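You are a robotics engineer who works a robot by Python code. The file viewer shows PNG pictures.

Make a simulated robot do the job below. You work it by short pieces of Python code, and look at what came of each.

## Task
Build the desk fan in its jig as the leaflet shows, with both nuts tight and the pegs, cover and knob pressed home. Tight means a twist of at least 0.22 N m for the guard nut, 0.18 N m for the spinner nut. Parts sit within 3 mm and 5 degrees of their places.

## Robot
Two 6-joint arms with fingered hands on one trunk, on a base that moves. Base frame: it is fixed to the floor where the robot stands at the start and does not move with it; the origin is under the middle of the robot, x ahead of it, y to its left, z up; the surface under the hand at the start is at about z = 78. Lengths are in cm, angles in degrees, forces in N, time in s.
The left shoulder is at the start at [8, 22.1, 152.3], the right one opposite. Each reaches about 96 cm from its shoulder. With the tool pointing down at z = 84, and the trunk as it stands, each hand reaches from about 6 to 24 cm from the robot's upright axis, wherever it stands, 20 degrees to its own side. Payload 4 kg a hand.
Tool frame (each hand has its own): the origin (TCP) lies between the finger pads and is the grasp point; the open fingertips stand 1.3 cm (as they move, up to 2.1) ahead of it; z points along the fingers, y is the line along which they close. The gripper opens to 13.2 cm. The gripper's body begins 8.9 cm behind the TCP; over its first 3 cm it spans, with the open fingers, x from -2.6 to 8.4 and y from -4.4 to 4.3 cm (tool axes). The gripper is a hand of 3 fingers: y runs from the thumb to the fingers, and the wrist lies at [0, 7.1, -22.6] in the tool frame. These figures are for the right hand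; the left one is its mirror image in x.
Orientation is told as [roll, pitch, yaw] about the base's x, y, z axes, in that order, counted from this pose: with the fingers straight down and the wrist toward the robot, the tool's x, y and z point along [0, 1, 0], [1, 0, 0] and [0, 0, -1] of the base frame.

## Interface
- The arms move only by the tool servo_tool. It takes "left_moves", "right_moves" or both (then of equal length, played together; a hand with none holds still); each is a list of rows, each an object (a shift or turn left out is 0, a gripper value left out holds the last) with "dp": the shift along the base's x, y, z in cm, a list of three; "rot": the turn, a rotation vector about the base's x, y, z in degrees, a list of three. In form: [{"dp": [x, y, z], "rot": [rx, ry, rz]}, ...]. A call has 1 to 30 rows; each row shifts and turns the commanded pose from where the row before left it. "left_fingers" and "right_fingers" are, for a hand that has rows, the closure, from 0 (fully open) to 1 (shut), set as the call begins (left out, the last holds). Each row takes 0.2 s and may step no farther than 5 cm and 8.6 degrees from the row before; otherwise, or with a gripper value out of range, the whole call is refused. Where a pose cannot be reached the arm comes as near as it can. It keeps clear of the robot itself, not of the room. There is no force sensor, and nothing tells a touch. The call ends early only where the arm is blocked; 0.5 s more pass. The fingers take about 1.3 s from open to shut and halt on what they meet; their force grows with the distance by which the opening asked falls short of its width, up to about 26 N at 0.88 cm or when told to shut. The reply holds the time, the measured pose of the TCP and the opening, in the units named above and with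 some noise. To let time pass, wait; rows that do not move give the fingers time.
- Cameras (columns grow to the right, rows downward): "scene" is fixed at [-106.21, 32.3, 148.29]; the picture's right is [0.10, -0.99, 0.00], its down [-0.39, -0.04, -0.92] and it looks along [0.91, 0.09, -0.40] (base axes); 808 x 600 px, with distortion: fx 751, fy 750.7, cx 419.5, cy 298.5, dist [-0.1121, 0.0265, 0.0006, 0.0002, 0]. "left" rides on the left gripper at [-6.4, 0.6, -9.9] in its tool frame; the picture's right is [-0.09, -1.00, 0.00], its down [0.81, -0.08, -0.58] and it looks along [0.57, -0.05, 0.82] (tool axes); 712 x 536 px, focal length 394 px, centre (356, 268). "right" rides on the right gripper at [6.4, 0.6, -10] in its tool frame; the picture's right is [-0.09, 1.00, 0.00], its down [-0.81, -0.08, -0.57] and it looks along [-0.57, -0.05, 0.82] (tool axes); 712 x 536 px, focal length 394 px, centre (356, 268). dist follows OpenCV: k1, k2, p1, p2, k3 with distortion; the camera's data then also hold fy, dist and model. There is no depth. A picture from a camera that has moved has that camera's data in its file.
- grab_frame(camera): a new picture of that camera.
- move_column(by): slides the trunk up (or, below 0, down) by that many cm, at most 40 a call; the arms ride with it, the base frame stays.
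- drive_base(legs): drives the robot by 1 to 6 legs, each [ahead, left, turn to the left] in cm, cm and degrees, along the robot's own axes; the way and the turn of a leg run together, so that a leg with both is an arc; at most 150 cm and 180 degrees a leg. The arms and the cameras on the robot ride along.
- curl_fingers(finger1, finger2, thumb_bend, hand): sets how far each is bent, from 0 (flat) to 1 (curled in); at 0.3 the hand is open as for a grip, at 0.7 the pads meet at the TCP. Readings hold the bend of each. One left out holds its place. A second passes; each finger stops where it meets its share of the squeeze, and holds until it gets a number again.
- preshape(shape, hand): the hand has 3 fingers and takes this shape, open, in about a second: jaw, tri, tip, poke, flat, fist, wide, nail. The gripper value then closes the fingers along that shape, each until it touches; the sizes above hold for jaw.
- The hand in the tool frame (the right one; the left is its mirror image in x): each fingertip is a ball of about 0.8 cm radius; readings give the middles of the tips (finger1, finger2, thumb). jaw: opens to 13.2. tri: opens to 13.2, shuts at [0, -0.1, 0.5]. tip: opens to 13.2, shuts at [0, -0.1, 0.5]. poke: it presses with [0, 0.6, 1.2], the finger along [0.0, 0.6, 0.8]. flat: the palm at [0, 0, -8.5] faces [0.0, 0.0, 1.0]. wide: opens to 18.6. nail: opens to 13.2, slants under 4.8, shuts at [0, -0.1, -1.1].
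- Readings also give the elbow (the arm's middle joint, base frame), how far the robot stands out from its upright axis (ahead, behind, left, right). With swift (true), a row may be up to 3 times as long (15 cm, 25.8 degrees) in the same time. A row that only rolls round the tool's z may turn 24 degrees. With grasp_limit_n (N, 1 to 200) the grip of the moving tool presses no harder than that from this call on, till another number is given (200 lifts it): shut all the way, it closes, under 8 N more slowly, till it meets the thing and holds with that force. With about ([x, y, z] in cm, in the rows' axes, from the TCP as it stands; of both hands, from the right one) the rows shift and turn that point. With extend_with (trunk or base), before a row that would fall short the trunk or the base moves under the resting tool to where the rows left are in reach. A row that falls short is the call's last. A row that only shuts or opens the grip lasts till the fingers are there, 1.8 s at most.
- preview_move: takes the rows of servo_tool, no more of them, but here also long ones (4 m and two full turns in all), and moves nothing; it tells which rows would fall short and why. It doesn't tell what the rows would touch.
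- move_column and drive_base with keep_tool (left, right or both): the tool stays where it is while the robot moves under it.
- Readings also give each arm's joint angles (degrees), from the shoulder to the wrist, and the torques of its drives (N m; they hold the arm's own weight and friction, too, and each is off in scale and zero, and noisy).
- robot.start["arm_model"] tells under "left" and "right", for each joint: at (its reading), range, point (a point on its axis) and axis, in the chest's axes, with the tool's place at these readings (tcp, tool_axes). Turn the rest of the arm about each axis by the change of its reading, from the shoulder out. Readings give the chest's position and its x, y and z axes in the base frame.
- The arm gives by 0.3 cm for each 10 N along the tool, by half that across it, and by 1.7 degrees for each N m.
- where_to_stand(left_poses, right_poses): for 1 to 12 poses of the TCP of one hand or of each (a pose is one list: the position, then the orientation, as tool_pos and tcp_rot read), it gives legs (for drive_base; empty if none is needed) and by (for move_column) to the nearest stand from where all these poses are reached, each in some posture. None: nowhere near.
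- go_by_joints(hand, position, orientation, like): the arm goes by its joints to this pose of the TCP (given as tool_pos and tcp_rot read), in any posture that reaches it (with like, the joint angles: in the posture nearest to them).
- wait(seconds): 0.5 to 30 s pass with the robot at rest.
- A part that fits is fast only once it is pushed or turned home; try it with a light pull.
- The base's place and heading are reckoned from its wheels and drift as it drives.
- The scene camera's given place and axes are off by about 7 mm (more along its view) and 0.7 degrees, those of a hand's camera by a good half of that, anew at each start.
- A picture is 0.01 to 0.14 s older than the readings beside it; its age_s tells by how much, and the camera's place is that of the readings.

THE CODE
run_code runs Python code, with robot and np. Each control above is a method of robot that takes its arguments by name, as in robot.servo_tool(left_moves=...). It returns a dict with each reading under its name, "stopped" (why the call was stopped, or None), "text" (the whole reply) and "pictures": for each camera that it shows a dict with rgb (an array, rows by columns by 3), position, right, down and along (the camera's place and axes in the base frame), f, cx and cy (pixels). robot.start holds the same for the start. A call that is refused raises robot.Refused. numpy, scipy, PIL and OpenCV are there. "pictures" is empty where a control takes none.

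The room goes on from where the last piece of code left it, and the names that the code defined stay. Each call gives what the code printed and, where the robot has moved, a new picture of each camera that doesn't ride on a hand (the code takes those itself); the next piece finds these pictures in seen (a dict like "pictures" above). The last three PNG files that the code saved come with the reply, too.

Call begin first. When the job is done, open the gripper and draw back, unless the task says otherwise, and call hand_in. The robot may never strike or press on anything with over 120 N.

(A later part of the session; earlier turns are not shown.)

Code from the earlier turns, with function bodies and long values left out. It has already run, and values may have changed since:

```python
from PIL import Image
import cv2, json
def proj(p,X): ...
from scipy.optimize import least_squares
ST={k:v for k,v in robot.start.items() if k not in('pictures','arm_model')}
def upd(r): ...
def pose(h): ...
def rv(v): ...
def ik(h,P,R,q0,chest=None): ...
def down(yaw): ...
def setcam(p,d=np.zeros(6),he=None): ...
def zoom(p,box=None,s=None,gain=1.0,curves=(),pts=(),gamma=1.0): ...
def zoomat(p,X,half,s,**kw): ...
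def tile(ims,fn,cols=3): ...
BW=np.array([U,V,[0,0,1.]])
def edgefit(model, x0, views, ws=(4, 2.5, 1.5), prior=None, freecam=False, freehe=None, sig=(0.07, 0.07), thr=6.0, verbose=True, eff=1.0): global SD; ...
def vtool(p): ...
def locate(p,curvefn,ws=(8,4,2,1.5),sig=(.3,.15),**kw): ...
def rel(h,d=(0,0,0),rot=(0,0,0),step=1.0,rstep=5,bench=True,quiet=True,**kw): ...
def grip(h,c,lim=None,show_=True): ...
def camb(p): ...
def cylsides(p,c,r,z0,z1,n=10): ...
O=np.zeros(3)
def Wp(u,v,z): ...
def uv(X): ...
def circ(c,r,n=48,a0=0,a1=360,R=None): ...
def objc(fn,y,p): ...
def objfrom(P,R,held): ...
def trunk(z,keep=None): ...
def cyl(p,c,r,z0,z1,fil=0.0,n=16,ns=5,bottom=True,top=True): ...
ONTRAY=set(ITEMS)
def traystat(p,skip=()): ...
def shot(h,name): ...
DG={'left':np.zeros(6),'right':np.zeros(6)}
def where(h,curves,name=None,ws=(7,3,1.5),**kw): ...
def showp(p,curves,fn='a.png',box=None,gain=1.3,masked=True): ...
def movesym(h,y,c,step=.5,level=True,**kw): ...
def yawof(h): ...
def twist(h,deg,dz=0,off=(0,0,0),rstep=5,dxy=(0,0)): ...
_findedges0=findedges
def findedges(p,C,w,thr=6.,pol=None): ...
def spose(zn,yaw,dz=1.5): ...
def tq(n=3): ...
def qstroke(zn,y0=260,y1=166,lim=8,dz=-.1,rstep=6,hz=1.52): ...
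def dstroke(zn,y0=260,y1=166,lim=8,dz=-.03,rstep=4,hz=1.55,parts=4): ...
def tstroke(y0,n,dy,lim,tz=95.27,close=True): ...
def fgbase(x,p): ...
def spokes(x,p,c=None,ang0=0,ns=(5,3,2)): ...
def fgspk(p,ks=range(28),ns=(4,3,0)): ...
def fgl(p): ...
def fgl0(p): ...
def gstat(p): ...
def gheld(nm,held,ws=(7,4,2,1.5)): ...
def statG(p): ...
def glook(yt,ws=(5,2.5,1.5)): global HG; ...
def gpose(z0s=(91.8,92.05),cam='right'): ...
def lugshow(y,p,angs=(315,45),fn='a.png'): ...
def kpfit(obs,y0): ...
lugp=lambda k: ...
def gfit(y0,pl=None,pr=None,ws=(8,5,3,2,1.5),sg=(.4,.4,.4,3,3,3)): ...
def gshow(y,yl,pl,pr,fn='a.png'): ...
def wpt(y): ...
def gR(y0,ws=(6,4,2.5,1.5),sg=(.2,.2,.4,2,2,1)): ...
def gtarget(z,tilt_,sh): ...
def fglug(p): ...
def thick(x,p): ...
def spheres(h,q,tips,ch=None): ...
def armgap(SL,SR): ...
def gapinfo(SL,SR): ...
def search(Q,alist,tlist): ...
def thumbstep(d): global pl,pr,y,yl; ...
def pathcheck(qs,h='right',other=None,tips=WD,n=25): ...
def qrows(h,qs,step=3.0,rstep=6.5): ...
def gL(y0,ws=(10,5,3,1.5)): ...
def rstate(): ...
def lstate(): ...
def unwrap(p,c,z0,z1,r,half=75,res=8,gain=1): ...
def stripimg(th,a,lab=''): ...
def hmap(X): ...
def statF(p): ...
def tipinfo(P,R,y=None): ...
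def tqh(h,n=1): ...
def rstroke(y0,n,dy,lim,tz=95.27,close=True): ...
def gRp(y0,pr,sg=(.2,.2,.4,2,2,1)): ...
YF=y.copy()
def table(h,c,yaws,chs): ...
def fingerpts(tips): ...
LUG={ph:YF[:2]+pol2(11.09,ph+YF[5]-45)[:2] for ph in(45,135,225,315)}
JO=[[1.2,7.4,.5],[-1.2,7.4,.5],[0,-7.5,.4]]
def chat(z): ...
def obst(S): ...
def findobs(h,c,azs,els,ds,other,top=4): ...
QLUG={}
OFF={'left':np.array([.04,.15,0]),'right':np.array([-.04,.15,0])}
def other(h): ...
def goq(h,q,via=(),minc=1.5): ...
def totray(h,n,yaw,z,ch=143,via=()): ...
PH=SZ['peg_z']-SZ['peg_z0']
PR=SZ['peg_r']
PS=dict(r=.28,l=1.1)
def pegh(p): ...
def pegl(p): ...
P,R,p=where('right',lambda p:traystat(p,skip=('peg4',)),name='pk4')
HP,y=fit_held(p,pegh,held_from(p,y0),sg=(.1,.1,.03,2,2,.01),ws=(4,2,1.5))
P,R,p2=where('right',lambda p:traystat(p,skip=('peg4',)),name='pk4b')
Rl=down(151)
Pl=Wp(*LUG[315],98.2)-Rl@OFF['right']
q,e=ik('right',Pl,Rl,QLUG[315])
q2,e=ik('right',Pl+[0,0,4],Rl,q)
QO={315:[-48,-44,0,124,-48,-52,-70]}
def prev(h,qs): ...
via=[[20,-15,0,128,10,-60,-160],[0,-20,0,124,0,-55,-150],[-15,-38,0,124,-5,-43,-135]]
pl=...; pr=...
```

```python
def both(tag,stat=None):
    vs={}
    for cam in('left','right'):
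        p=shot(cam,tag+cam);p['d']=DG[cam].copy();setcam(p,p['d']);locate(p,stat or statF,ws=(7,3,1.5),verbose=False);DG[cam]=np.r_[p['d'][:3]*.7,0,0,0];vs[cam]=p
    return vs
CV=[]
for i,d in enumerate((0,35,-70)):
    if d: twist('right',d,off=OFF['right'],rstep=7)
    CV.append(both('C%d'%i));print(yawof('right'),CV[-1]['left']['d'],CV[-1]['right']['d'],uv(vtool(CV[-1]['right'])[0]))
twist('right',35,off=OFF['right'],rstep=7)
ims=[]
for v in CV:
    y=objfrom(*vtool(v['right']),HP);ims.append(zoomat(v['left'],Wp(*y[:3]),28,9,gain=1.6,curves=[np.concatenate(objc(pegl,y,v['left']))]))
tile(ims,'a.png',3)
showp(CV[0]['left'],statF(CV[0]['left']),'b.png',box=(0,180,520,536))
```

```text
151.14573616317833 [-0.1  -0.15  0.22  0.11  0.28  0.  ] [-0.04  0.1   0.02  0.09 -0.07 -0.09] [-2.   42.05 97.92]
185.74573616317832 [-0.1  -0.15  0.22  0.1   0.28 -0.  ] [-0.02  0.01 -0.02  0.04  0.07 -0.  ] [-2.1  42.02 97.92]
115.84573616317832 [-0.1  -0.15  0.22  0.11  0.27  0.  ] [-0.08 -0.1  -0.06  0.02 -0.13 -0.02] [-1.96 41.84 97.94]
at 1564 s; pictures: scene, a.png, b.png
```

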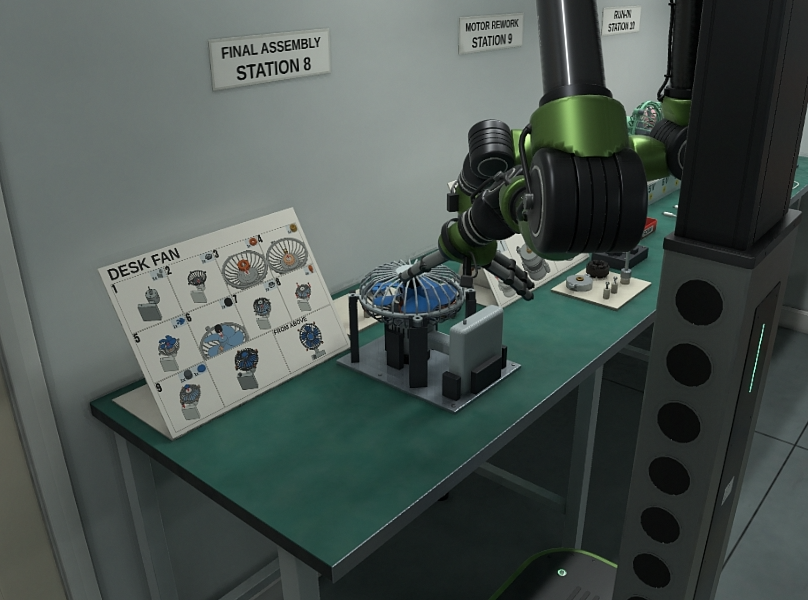

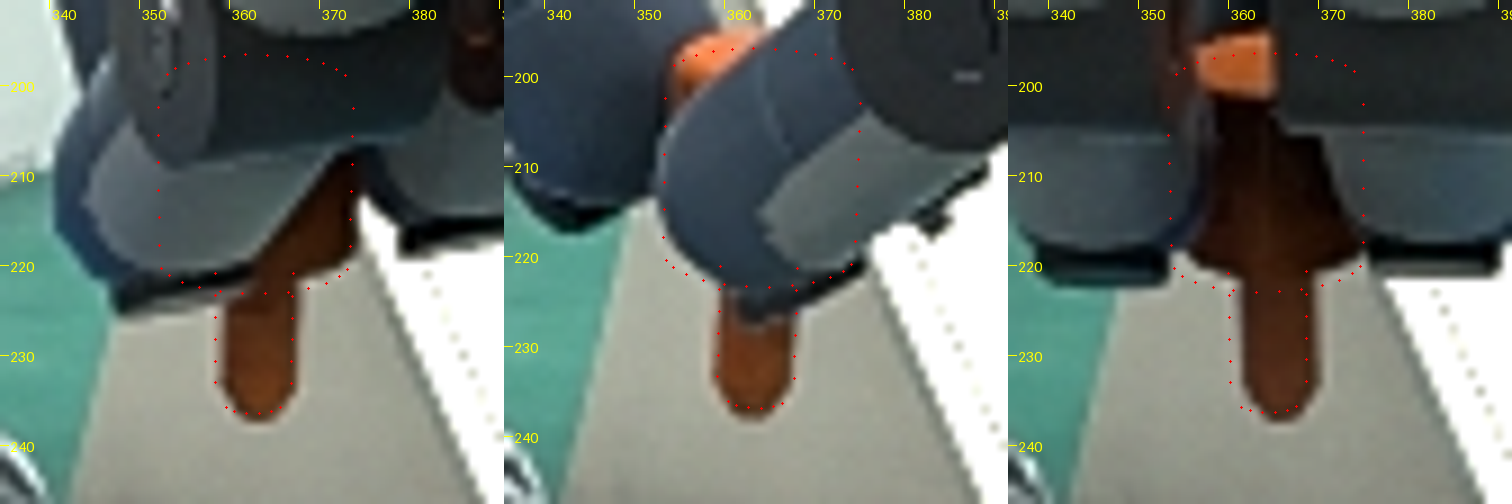

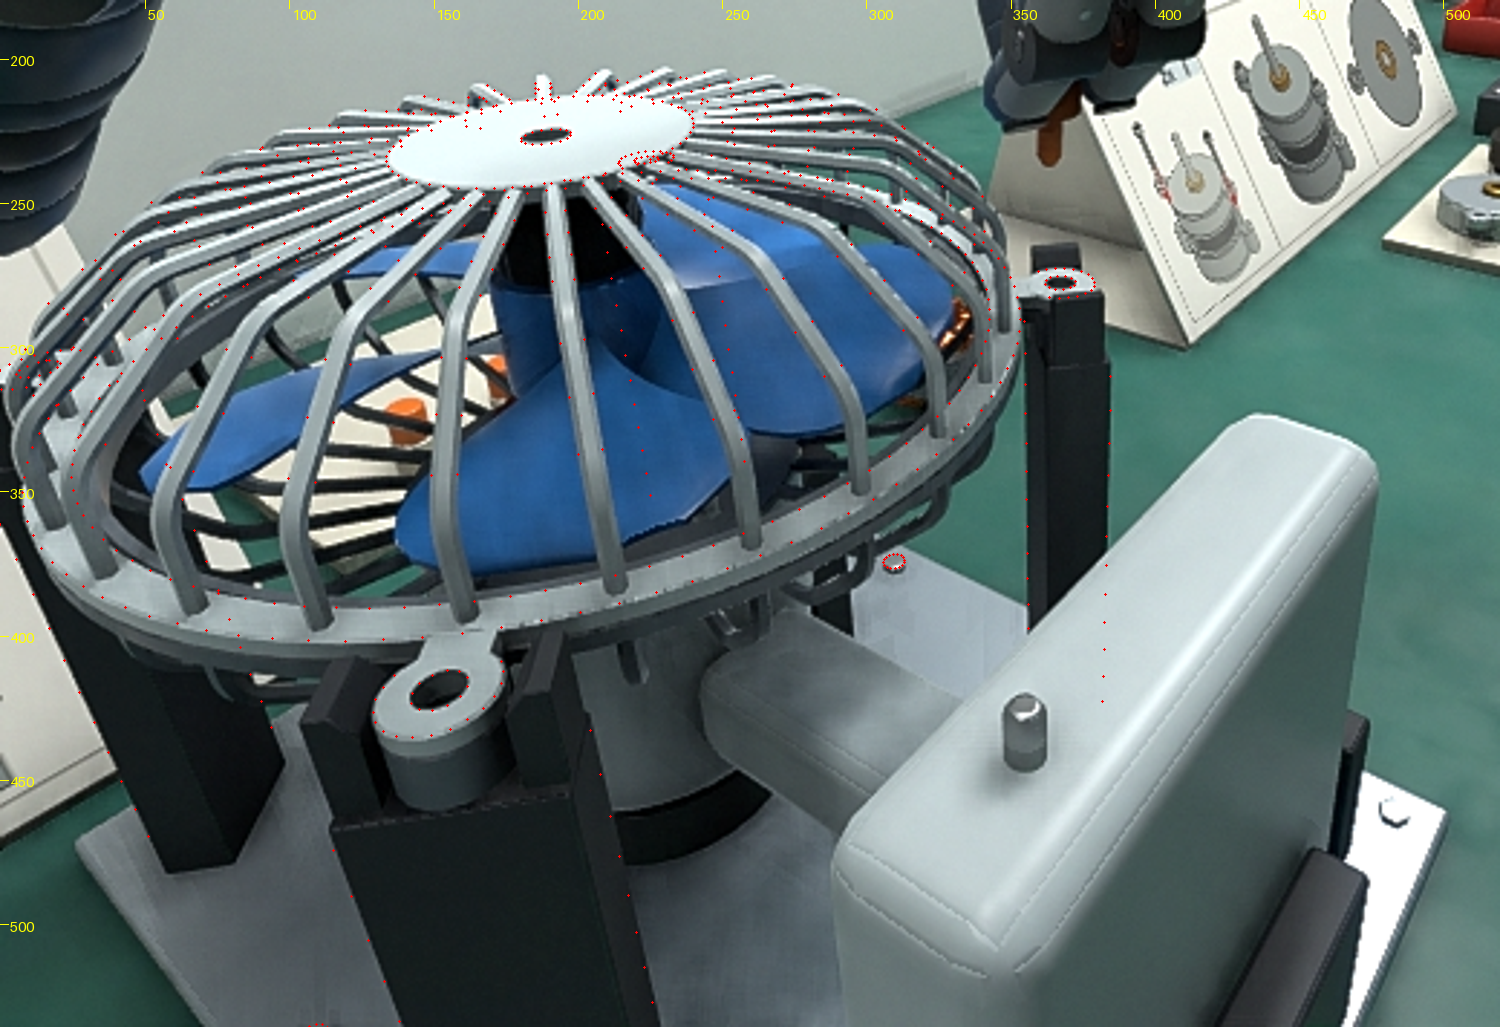

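```python
def orange(p):
    a=p['rgb'].astype(np.float32);return (a[...,0]-a[...,2])/(a.sum(2)+25)
def samp(im,q): return cv2.remap(im,q[None,:,0].astype(np.float32),q[None,:,1].astype(np.float32),cv2.INTER_LINEAR)[0]
def stemc(p,r,l):
    cam=camb(p);c=np.array([0,0,-l+r]);d=(c-cam)/np.linalg.norm(c-cam);s=np.cross(d,[0,0,1.]);s/=np.linalg.norm(s);t=np.cross(s,d);t*=-np.sign(t[2])
    a=np.radians(np.linspace(-60,60,7))
    return cylsides(p,[0,0],r,-l+r+.1,-.3,6)+[(c+r*(np.outer(np.cos(a),t)+np.outer(np.sin(a),s)))@BW+O]
def pegl(p): return pegh(p)+stemc(p,PS['r'],PS['l'])
def fitpeg(h,VS,held,free=False,ws=(3,2,1.5),sg=(.15,.15,.1,3,3),model=None,col=None,thr=.1):
    model=model or (lambda p,x:cyl(p,[0,0],PR,0,PH,.12,24,8)+stemc(p,*x));col=col or orange
    x=np.r_[np.zeros(5),PS['r'],PS['l']];x0=x.copy()
    def hd(x): return held[0]+x[:3],rv([x[3],x[4],0])@held[1]
    def cur(x,v,p): return objc(lambda p_:model(p_,x[5:]),objfrom(*vtool(v[h]),hd(x)),p)
    for w in ws:
        E=[]
        for v in VS:
            for p in v.values():
                p2=dict(p);p2.pop('mask',None);og=col(p);cs=cur(x,v,p);e=[_findedges0(p2,c,w,5.,None) for c in cs];ok,m,n,wt=[np.concatenate([a[k] for a in e]) for k in range(4)]
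                a,b=samp(og,m+n*1.7),samp(og,m-n*1.7);ok=ok&(np.maximum(a,b)>thr)&(np.minimum(a,b)<.6*np.maximum(a,b))
                E.append((v,p,ok,m,n,wt))
        def raw(x): return [((proj(p,np.concatenate(cur(x,v,p)))-m)*n).sum(1)[ok] for v,p,ok,m,n,wt in E]
        def f(x):
            r=np.concatenate(raw(x))/max(.3,w/5);r=np.sign(r)*np.sqrt(np.log1p(r*r))
            return np.r_[r,x[:5]/np.array(sg),(x[5:]-x0[5:])/(.1 if free else 1e-3)]
        x=least_squares(f,x,x_scale=.1,max_nfev=15).x
    r=raw(x);o=hd(x);print('n',[len(a) for a in r],'med',np.round([np.median(abs(a)) if len(a) else -1 for a in r],2),'held',o[0],'axis',o[1][:2,2]*57.3,'stem',x[5:])
    return o,x[5:]
PS.update(r=.26,l=1.2)
HP,st=fitpeg('right',CV,HP,free=True);PS.update(r=st[0],l=st[1])
def lugc(p,ph): return [circ([0,0,0],.36,20),circ([0,0,0],.83,24,ph-115,ph+115)]
def fitlug(ph,ps):
    y0=np.r_[LUG[ph],YF[2]+.3]
    y=edgefit(lambda y,p:objc(lambda p_:lugc(p_,ph),np.r_[y,0,0,0],p),y0,ps,ws=(2.5,1.5),prior=lambda y:(y-y0)/(.1,.1,.05),verbose=True);print('lug',y,y-y0);return y
LH=fitlug(315,[p for v in CV for p in v.values()])
ims=[]
for cam,hf in(('left',28),('right',45)):
    for v in CV:
        y=objfrom(*vtool(v['right']),HP);ims.append(zoomat(v[cam],Wp(*y[:3]),hf,250/hf,gain=1.6,curves=[np.concatenate(objc(pegl,y,v[cam]))]))
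tile(ims,'a.png',3)
tile([zoomat(v[cam],Wp(*LH),hf,200/hf,gain=1.4,curves=[np.concatenate(objc(lambda p_:lugc(p_,315),np.r_[LH,0,0,0],v[cam]))]) for cam,hf,v in(('left',22,CV[0]),('right',30,CV[0]),('right',30,CV[1]),('right',30,CV[2]))],'b.png',4)
```

```text
n [32, 36, 26, 38, 48, 35] med [0.14 0.15 0.32 0.32 0.2  0.39] held [-0.03  0.18  1.26] axis [0.03 4.  ] stem [0.27 1.38]
n [44, 34, 44, 26, 44, 40] med [0.15 0.4  0.19 0.5  0.17 0.31]
lug [-1.89 41.77 92.26] [-0. -0.  0.]
at 1564 s; pictures: a.png, b.png
```

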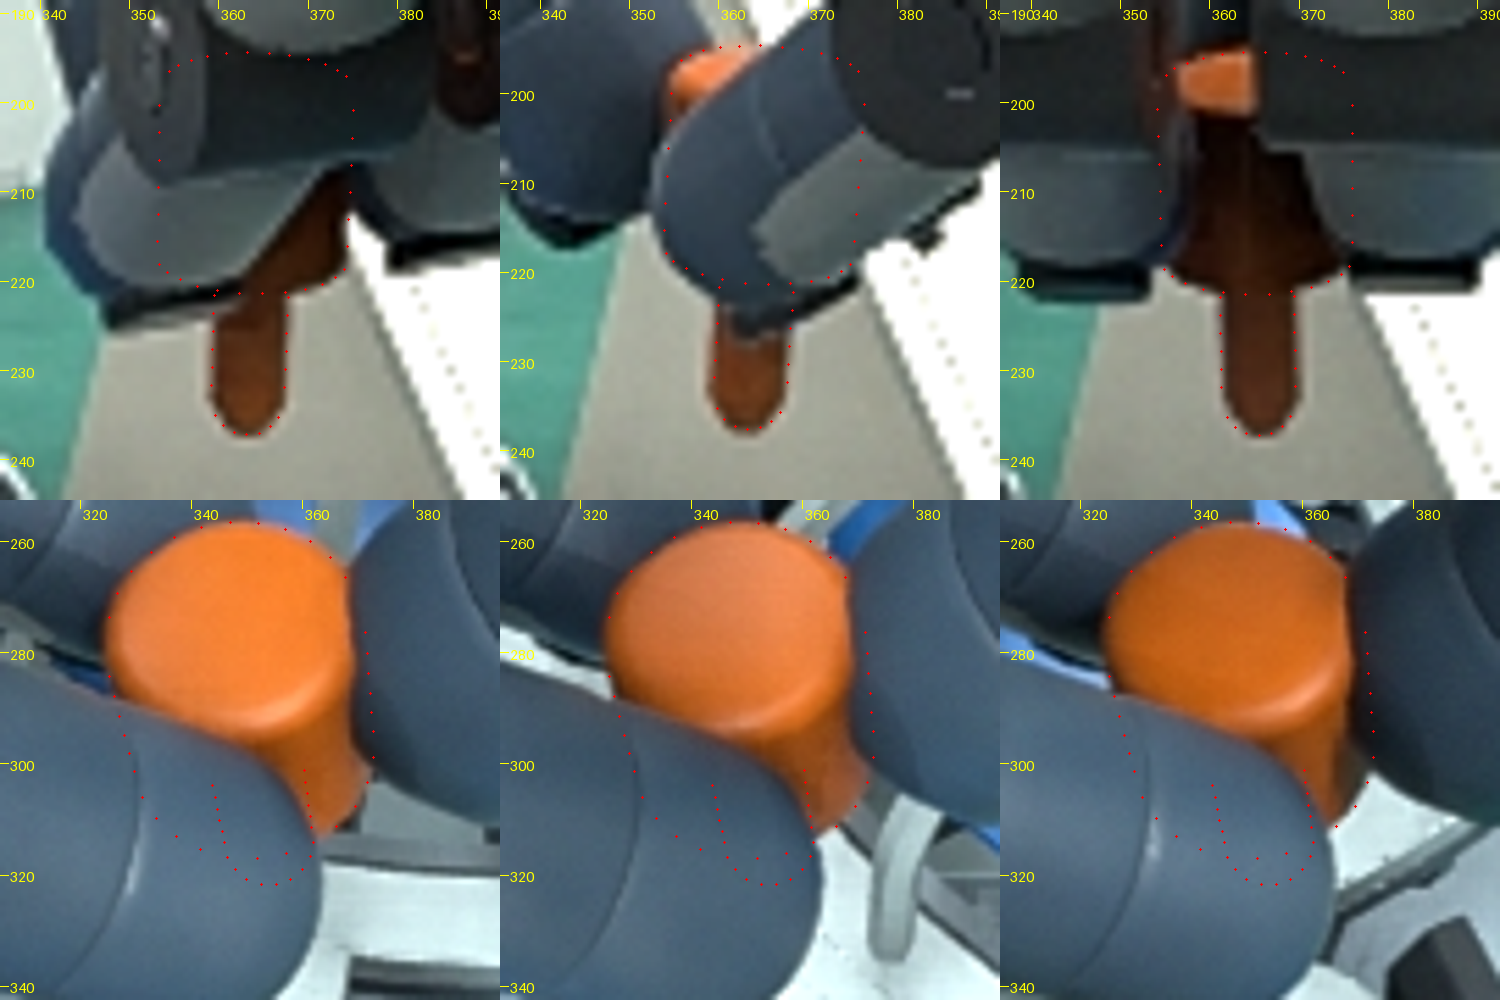

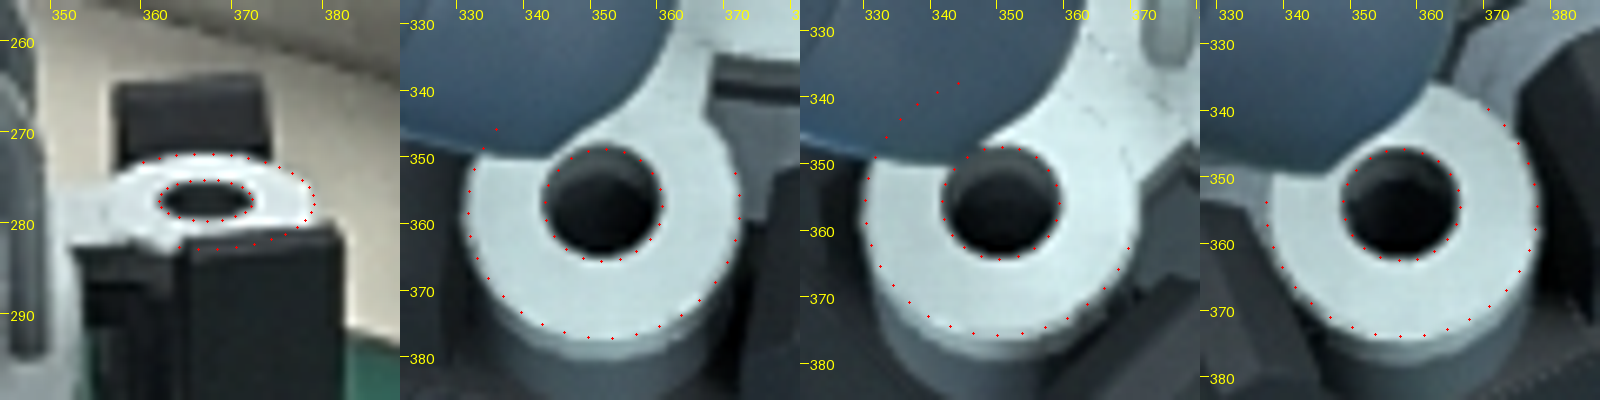

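```python
PS.update(r=.27,l=1.36)
def pegnow(h,held,tag='N',refit=True,sg=(.04,.04,.05,.7,.7)):
    v=both(tag)
    if refit: held,_=fitpeg(h,[v],held,ws=(2.5,1.5),sg=sg)
    y=objfrom(*vtool(v[h]),held);a=rv(y[3:])[:,2];tip=y[:3]-a*PS['l']
    print('  tip off',tip-LH,'lean',a[:2]*57.3,'e',round(y[2]-LH[2],2),'TCP',uv(pose(h)[0]),ST[h+'_fingertips'])
    return y,v,held
def pegservo(h,held,hz,tol=.045,n=4,step=.5):
    for i in range(n):
        y,v,hd=pegnow(h,held);a=rv(y[3:])[:,2];e=y[:3]-a*PS['l']-LH-[0,0,hz]
        if np.hypot(*e[:2])<tol and abs(e[2])<.12 and np.hypot(*a[:2])<.015 or i==n-1: break
        movesym(h,y,LH+[0,0,hz+PS['l']],step=step,rstep=2)
    return y,v,hd
def pegshow(h,y,v,fn='a.png'):
    o=other(h);tile([zoomat(v[o],Wp(*LH)+[0,0,1],36,10,gain=1.6,curves=[np.concatenate(objc(pegl,y,v[o]))]),zoomat(v[h],Wp(*LH)+[0,0,1],120,3,gain=1.5)],fn,2)
y,v,hd=pegservo('right',HP,1.0,n=2,step=.8)
y,v,hd=pegservo('right',HP,.3)
pegshow('right',y,v)
```

```text
n [32, 37] med [0.18 0.21] held [-0.01  0.19  1.25] axis [-0.36  3.93] stem [0.27 1.36]
  tip off [-0.17  0.03  2.97] lean [-2.4  -3.16] e 4.33 TCP [-2.13 42.06 97.87] [[1.21, 0.71, 0.41], [-1.23, 0.88, 0.49], [-0.03, -1.01, 0.4]]
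n [33, 37] med [0.1  0.19] held [-0.02  0.19  1.26] axis [-0.58  3.97] stem [0.27 1.36]
  tip off [-0.04  0.03  1.11] lean [-0.52  0.02] e 2.47 TCP [-1.83 42.14 95.95] [[1.21, 0.71, 0.41], [-1.23, 0.88, 0.49], [-0.03, -1.01, 0.4]]
n [31, 38] med [0.12 0.23] held [-0.01  0.2   1.26] axis [-0.26  3.75] stem [0.27 1.36]
  tip off [-0.05  0.02  1.11] lean [-0.14  0.06] e 2.47 TCP [-1.83 42.14 95.95] [[1.21, 0.71, 0.41], [-1.23, 0.88, 0.49], [-0.03, -1.01, 0.4]]
n [30, 35] med [0.36 0.18] held [-0.04  0.19  1.26] axis [0.01 3.88] stem [0.27 1.36]
  tip off [0.   0.05 0.12] lean [ 0.28 -0.46] e 1.48 TCP [-1.72 41.99 95.04] [[1.21, 0.71, 0.41], [-1.23, 0.88, 0.49], [-0.03, -1.01, 0.4]]
n [29, 34] med [0.15 0.15] held [-0.03  0.2   1.26] axis [-0.36  3.31] stem [0.27 1.36]
  tip off [-0.02  0.    0.35] lean [-0.11  0.6 ] e 1.71 TCP [-1.79 42.13 95.25] [[1.21, 0.71, 0.41], [-1.23, 0.88, 0.49], [-0.03, -1.01, 0.4]]
at 1571 s; pictures: scene, a.png
```

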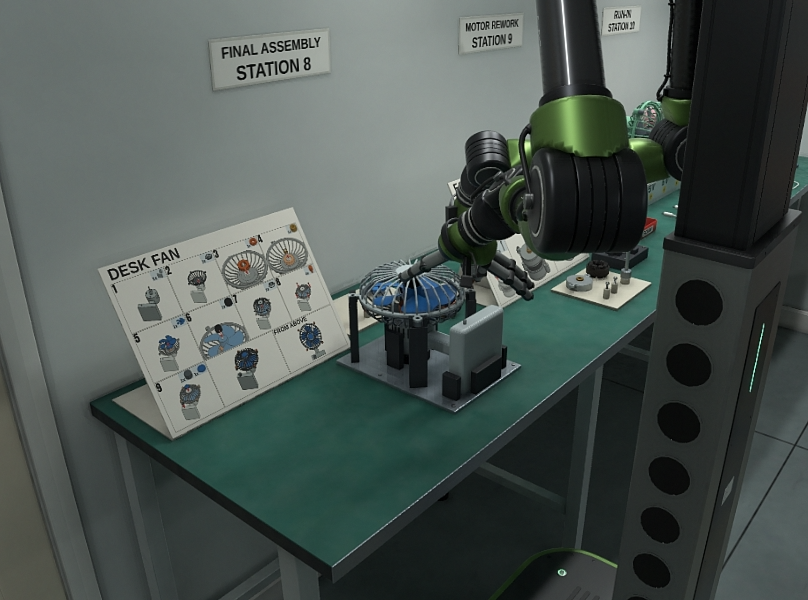

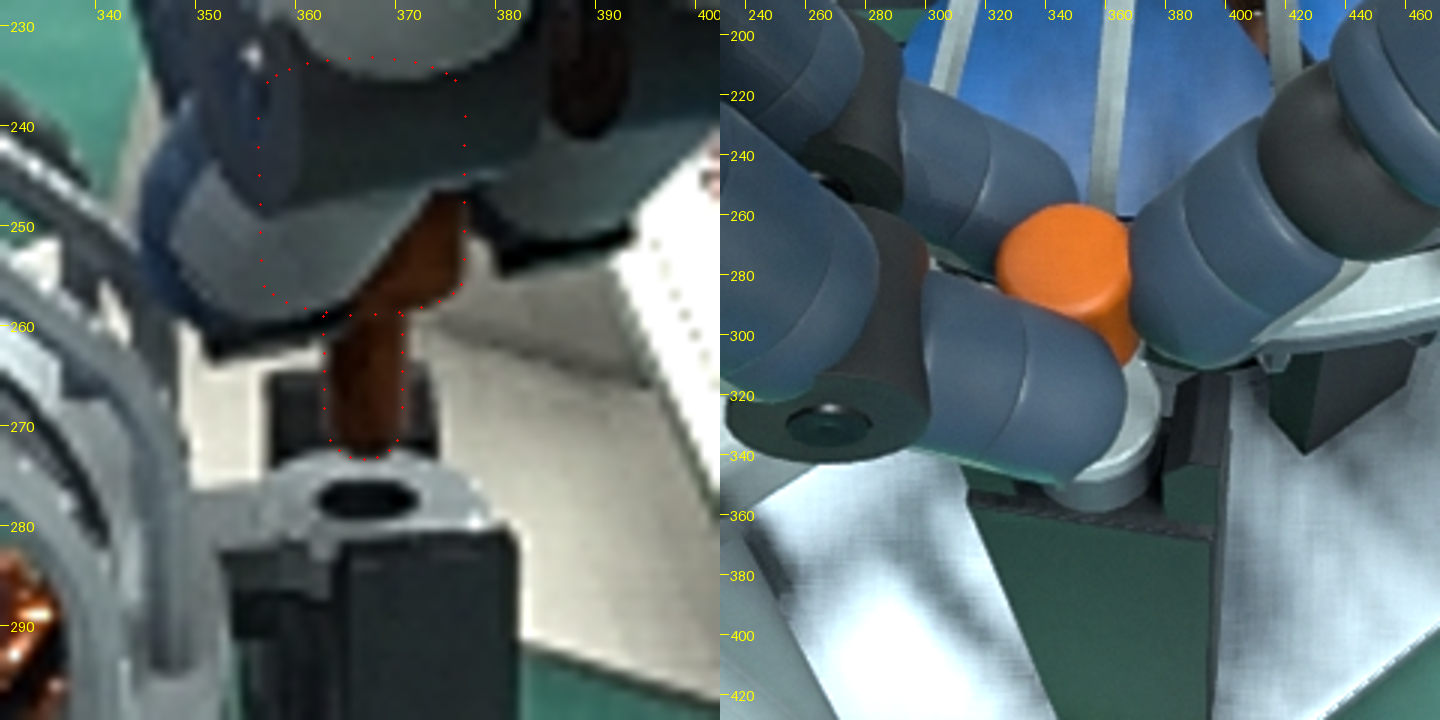

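```python
rel('right',(0.02,0,-.6),step=.15)
y,v,hd=pegnow('right',HP,sg=(.06,.06,.15,1.5,1.5));pegshow('right',y,v,'a.png')
a=rv(y[3:])[:,2];e=y[:3]-a*PS['l']-LH
if abs(hd[0][2]-HP[0][2])<.08 and np.hypot(*e[:2])<.13:
    rel('right',(-e[0]*.6,-e[1]*.6,-(y[2]-LH[2]-.6)),step=.12)
    y,v,hd=pegnow('right',HP,sg=(.06,.06,.15,1.5,1.5));pegshow('right',y,v,'b.png')
```

```text
n [30, 30] med [0.26 0.14] held [-0.02  0.21  1.26] axis [0.29 2.83] stem [0.27 1.36]
  tip off [-0.03  0.   -0.19] lean [0.78 0.69] e 1.17 TCP [-1.69 42.15 94.84] [[1.2, 0.52, 0.38], [-1.23, 0.88, 0.49], [0.01, -1.0, 0.24]]
n [18, 31] med [0.17 0.14] held [-0.03  0.19  1.28] axis [-0.9   3.65] stem [0.27 1.36]
  tip off [-0.02 -0.04 -0.64] lean [-0.77  0.59] e 0.71 TCP [-1.81 42.03 94.46] [[1.2, 0.52, 0.38], [-1.23, 0.88, 0.49], [0.01, -1.0, 0.24]]
at 1576 s; pictures: scene, a.png, b.png
```

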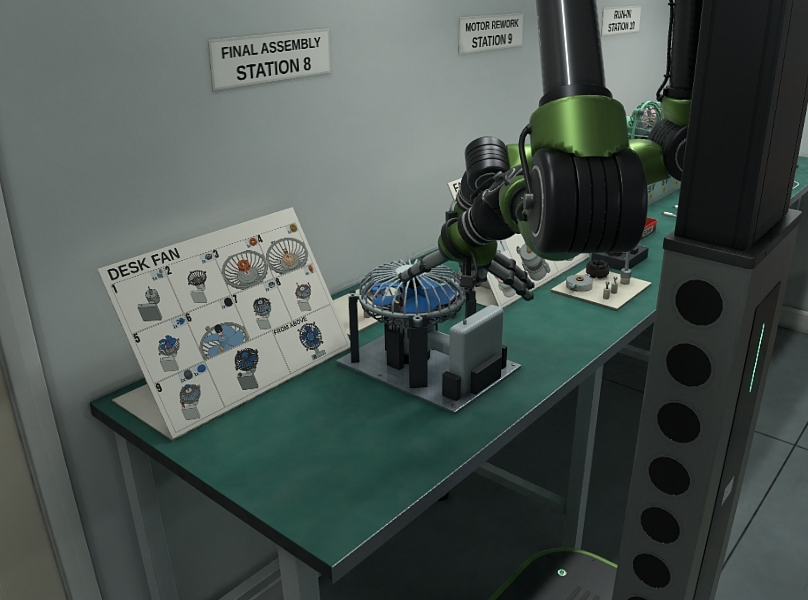

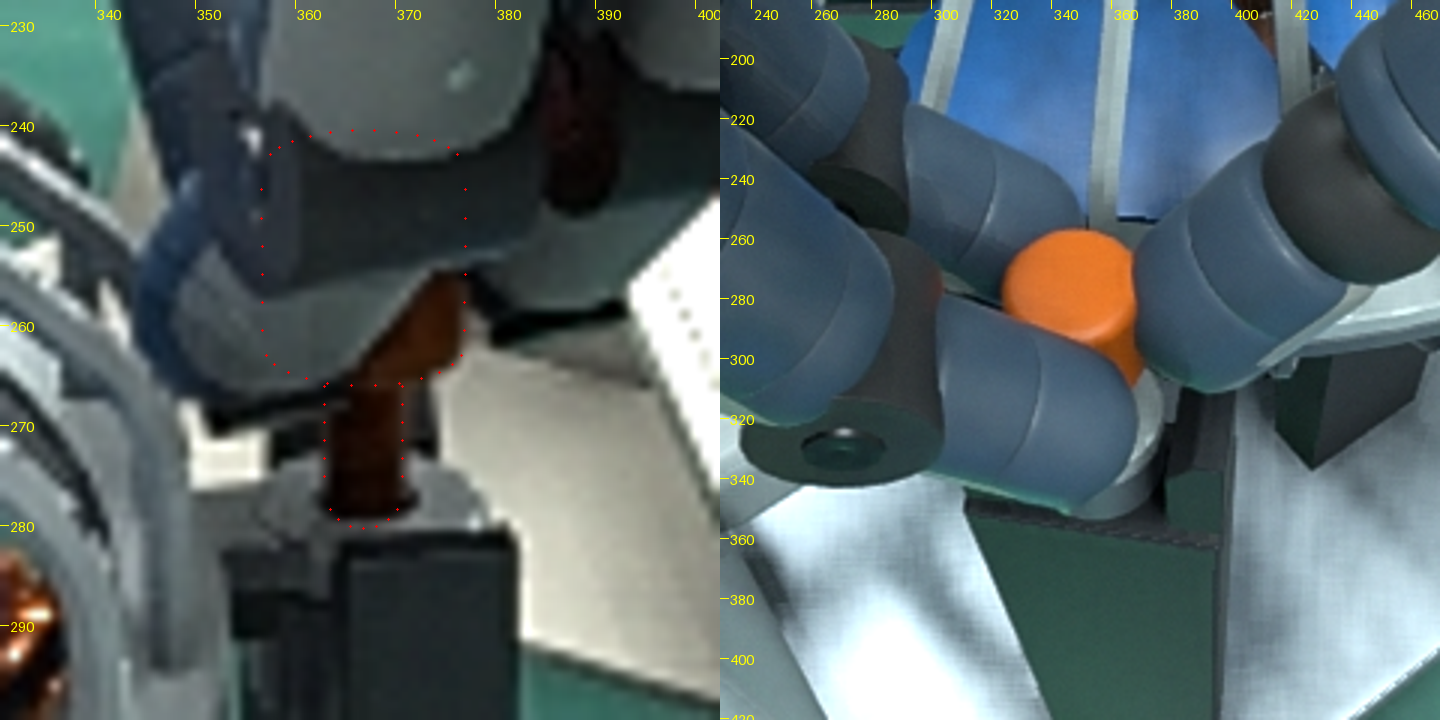

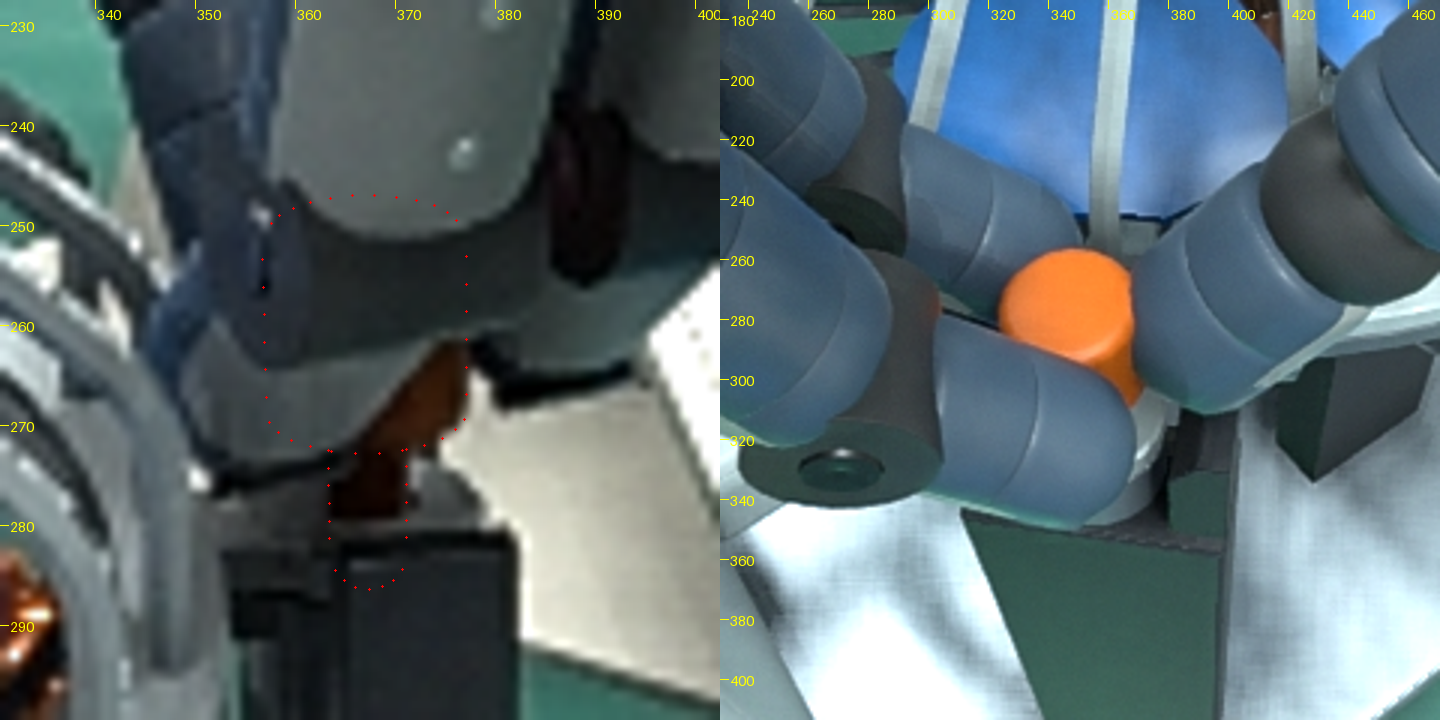

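```python
rel('right',(0,0,-.25),step=.09)
y,v,hd=pegnow('right',HP,sg=(.06,.06,.15,1.5,1.5))
grip('right',1-2.2/13.2,8)
rel('right',(.1,-.1,1.0),step=.35);rel('right',(0,0,1.8),step=.6)
def pegfree(ph,e0,tag='F',show_=True):
    v=both(tag);y0=np.r_[LH[:2],LH[2]+e0,0,0,0]
    def md(y,p): return objc(pegh,y,p)
    best=None
    for dz in(0,-.25,.25,-.5):
        ys=y0+[0,0,dz,0,0,0];y=edgefit(md,ys,list(v.values()),ws=(3,2,1.5),prior=lambda y:(y-ys)/(.05,.05,.3,3,3,.01),verbose=False);sc=0
        for p in v.values():
            for c in md(y,p): ok,m,n,wt=findedges(p,c,1.5);r=((proj(p,c)-m)*n).sum(1);sc+=(ok*wt*np.exp(-(r/.5)**2)).sum()
        if best is None or sc>best[0]: best=(sc,y)
    y=best[1];print('peg at',y[:3]-LH,'lean',y[3:5],'score %.0f'%best[0])
    if show_: tile([zoomat(p,Wp(*LH)+[0,0,.7],hf,350/hf,gain=1.5,curves=[np.concatenate(md(y,p))]) for p in v.values() for hf in[int(900/np.linalg.norm(p['position']-Wp(*LH)))]],'a.png',2)
    return y,v
y,v=pegfree(315,.45)
```

```text
n [16, 30] med [0.13 0.14] held [-0.03  0.19  1.22] axis [0.09 3.68] stem [0.27 1.36]
  tip off [-0.03 -0.01 -0.78] lean [ 0.21 -0.02] e 0.58 TCP [-1.83 42.12 94.11] [[1.2, 0.52, 0.38], [-1.23, 0.88, 0.49], [0.01, -1.0, 0.24]]
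grip 0.8333333333333333 open 2.37 [0.63, 0.63, 0.63] [[1.25, 1.94, 0.58], [-1.25, 1.95, 0.55], [-0.02, -2.02, 0.35]]
peg at [-0.04 -0.01  0.58] lean [ 1.63 -0.57] score 53
at 1582 s; pictures: scene, a.png
```

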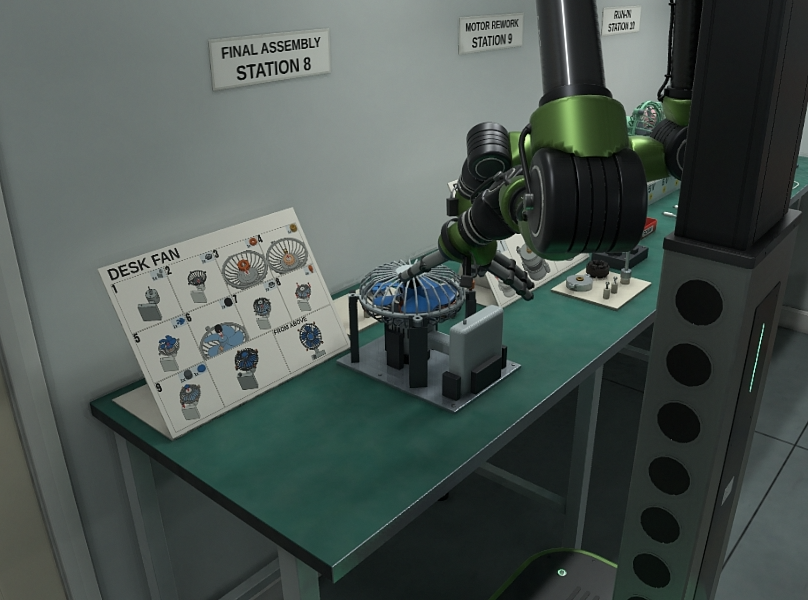

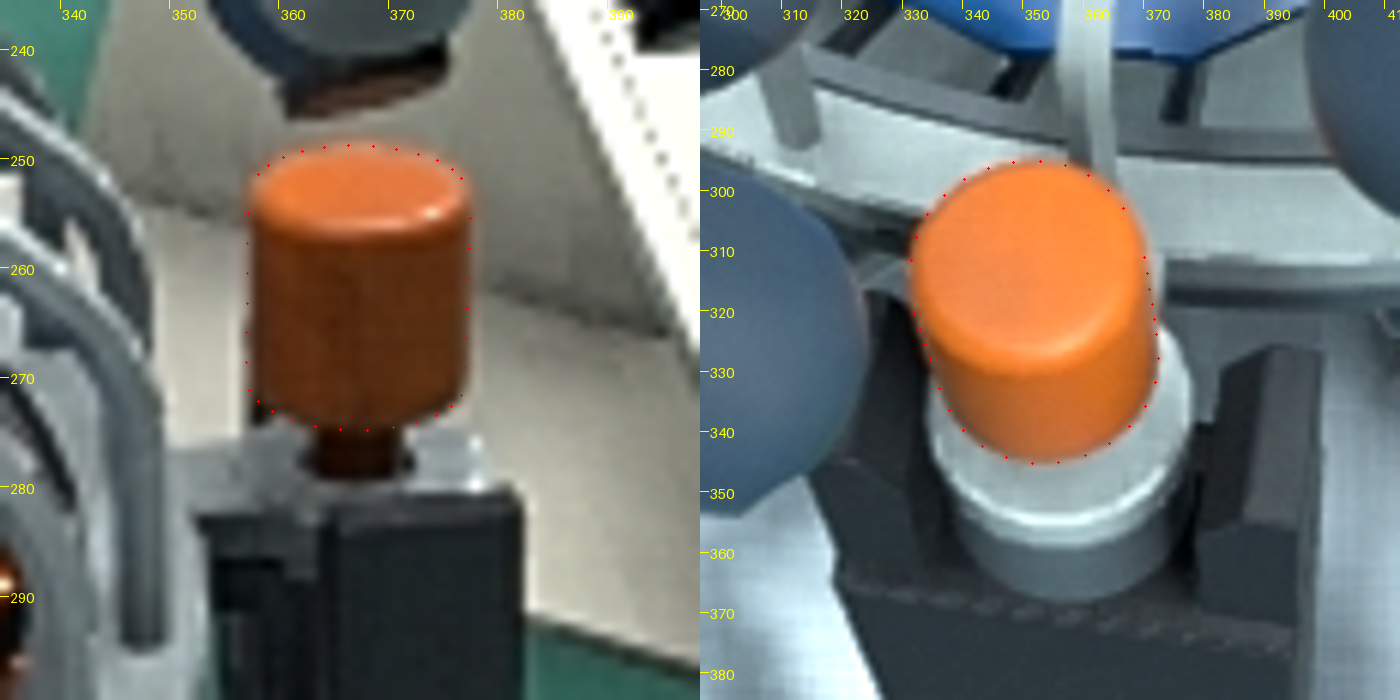

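```python
rel('right',(0,0,2),step=1)
upd(robot.preshape(shape='poke',hand='right'));upd(robot.servo_tool(right_moves=[{}],grasp_limit_n=200))
print(ST['right_fingertips'],ST['right_bend'],ST['right_opening'])
v=both('K')
tile([zoom(v['left'],(230,50,510,320),2.6,gain=1.5),Image.fromarray(v['right']['rgb'])],'a.png',2)
```

```text
[[1.31, 1.4, -2.03], [-1.16, 1.44, -2.21], [-0.04, 2.58, -1.37]] [0.75, 0.75, 0.76] 0.01
at 1586 s; pictures: scene, a.png
```

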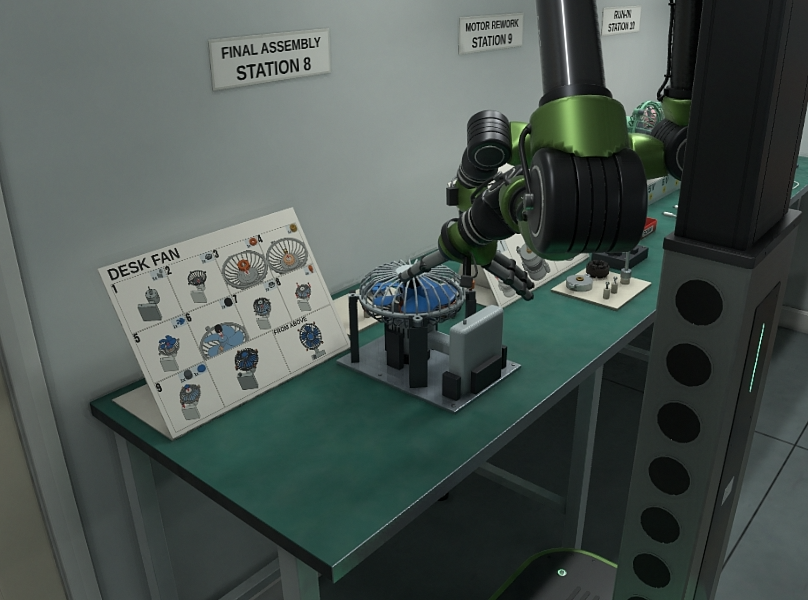

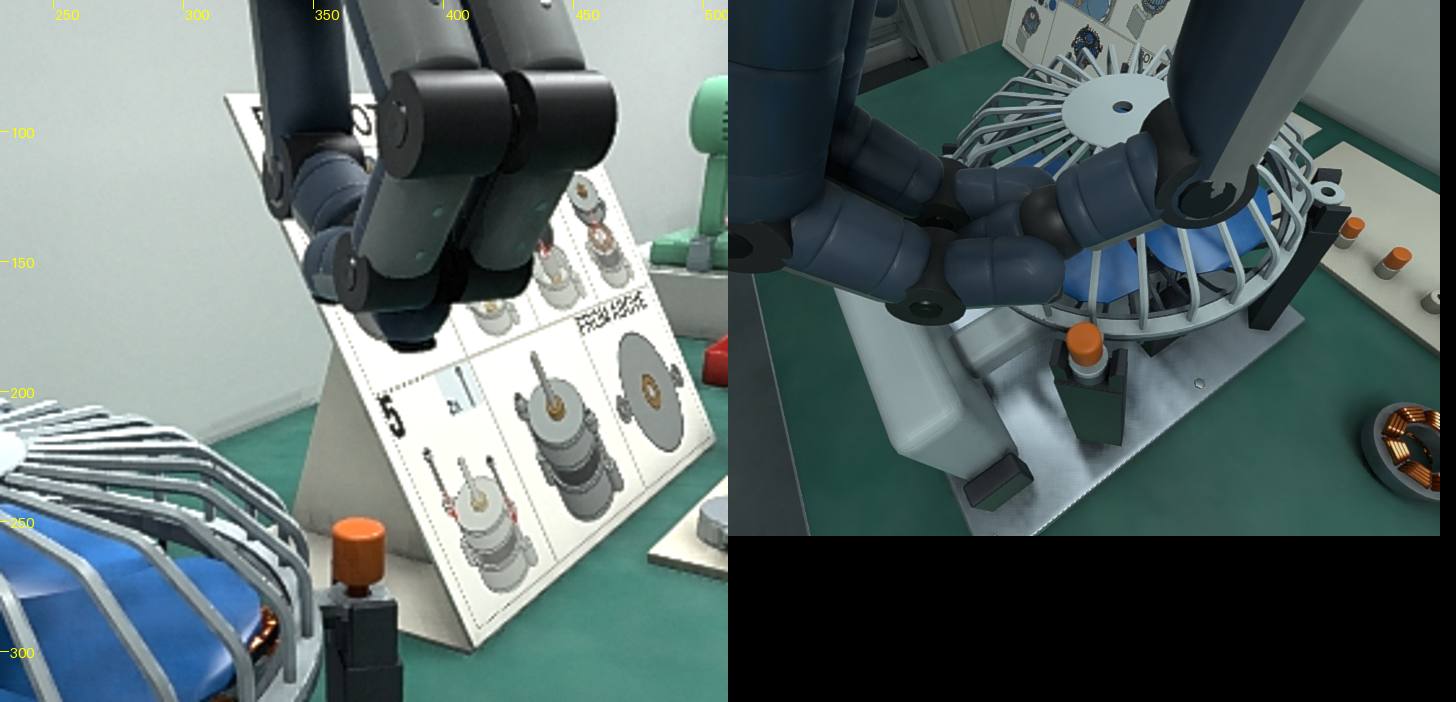

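```python
grip('right',0,200)
upd(robot.wait(seconds=1));print(ST['right_fingertips'],ST['right_bend'],ST['right_shape'])
v=both('K')
tile([zoom(v['left'],(230,50,510,320),2,gain=1.5),Image.fromarray(v['right']['rgb'])],'a.png',2)
```

```text
grip 0 open 0.01 [0.75, 0.75, 0.76] [[1.16, 1.46, -2.2], [-1.16, 1.44, -2.21], [-0.04, 2.58, -1.37]]
[[1.16, 1.46, -2.2], [-1.16, 1.44, -2.21], [-0.04, 2.58, -1.37]] [0.75, 0.75, 0.76] poke
at 1588 s; pictures: scene, a.png
```

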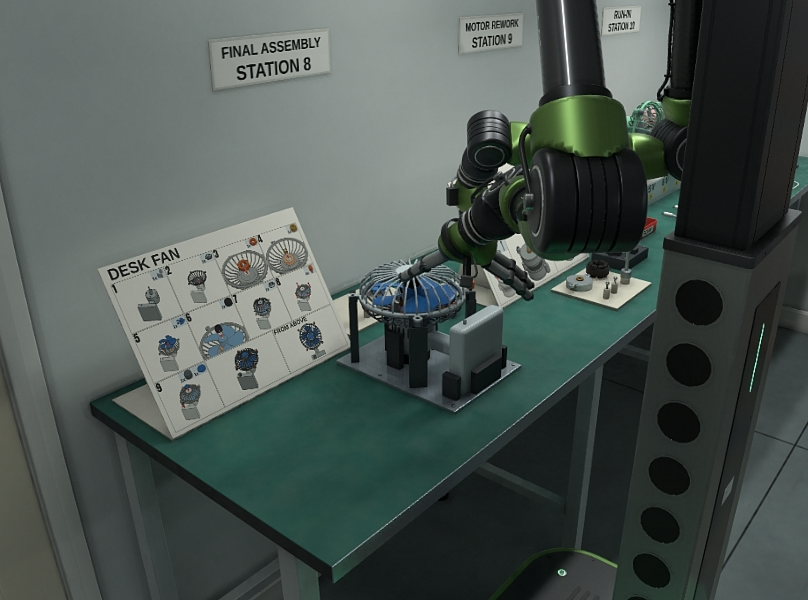

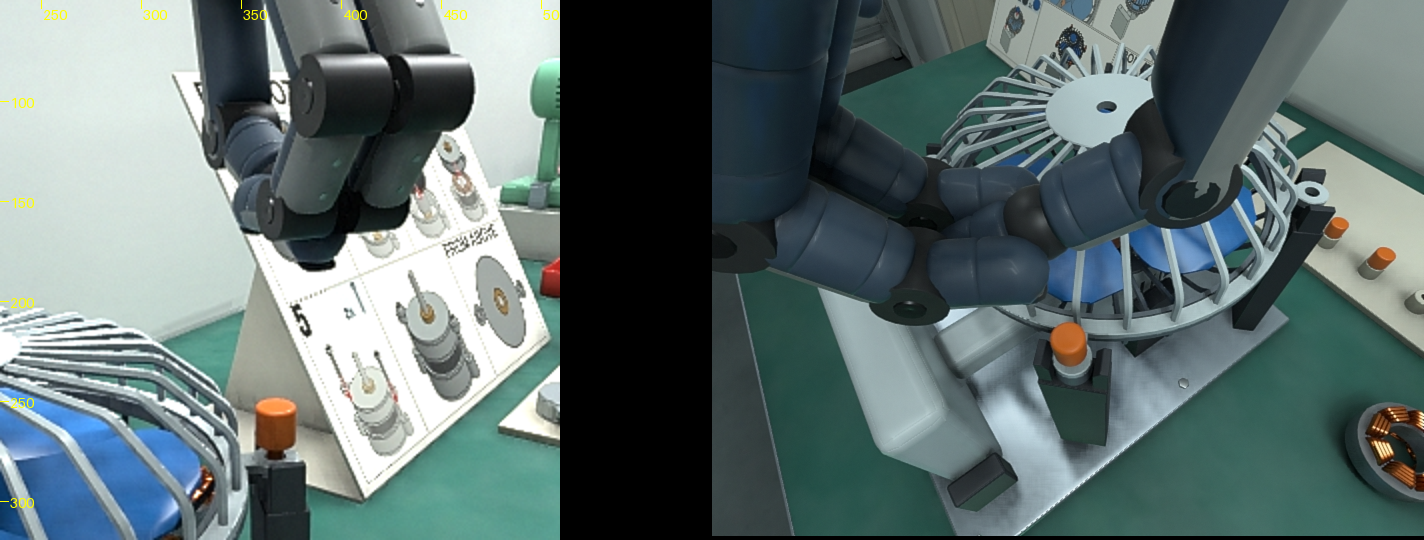

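```python
SL=spheres('left',ST['left_joint angles'],ST['left_fingertips']);S=spheres('right',ST['right_joint angles'],JO);print(armgap(SL,S),obst(S))
if armgap(SL,S)>1.5 and obst(S)>.8:
    upd(robot.preshape(shape='jaw',hand='right'));print(ST['right_fingertips'],ST['right_bend'])
    r=upd(robot.preshape(shape='poke',hand='right'));print(ST['right_fingertips'],ST['right_bend'])
    upd(robot.wait(seconds=1));print(ST['right_fingertips'],ST['right_bend'],ST['right_shape'])
    v=both('K')
    tile([zoom(v['left'],(230,50,510,320),2,gain=1.5),Image.fromarray(v['right']['rgb'])],'a.png',2)
```

```text
7.717837730007852 3.0873504907412594
[[1.22, 6.93, 0.54], [-1.25, 7.27, 0.49], [-0.01, -6.97, 0.55]] [0.33, 0.31, 0.31]
[[1.1, 1.31, -2.01], [-1.24, 1.34, -2.05], [-0.06, 2.44, -1.2]] [0.74, 0.75, 0.73]
[[1.2, 1.34, -2.23], [-1.2, 1.42, -2.22], [-0.03, 2.62, -1.34]] [0.74, 0.75, 0.77] poke
at 1593 s; pictures: scene, a.png
```

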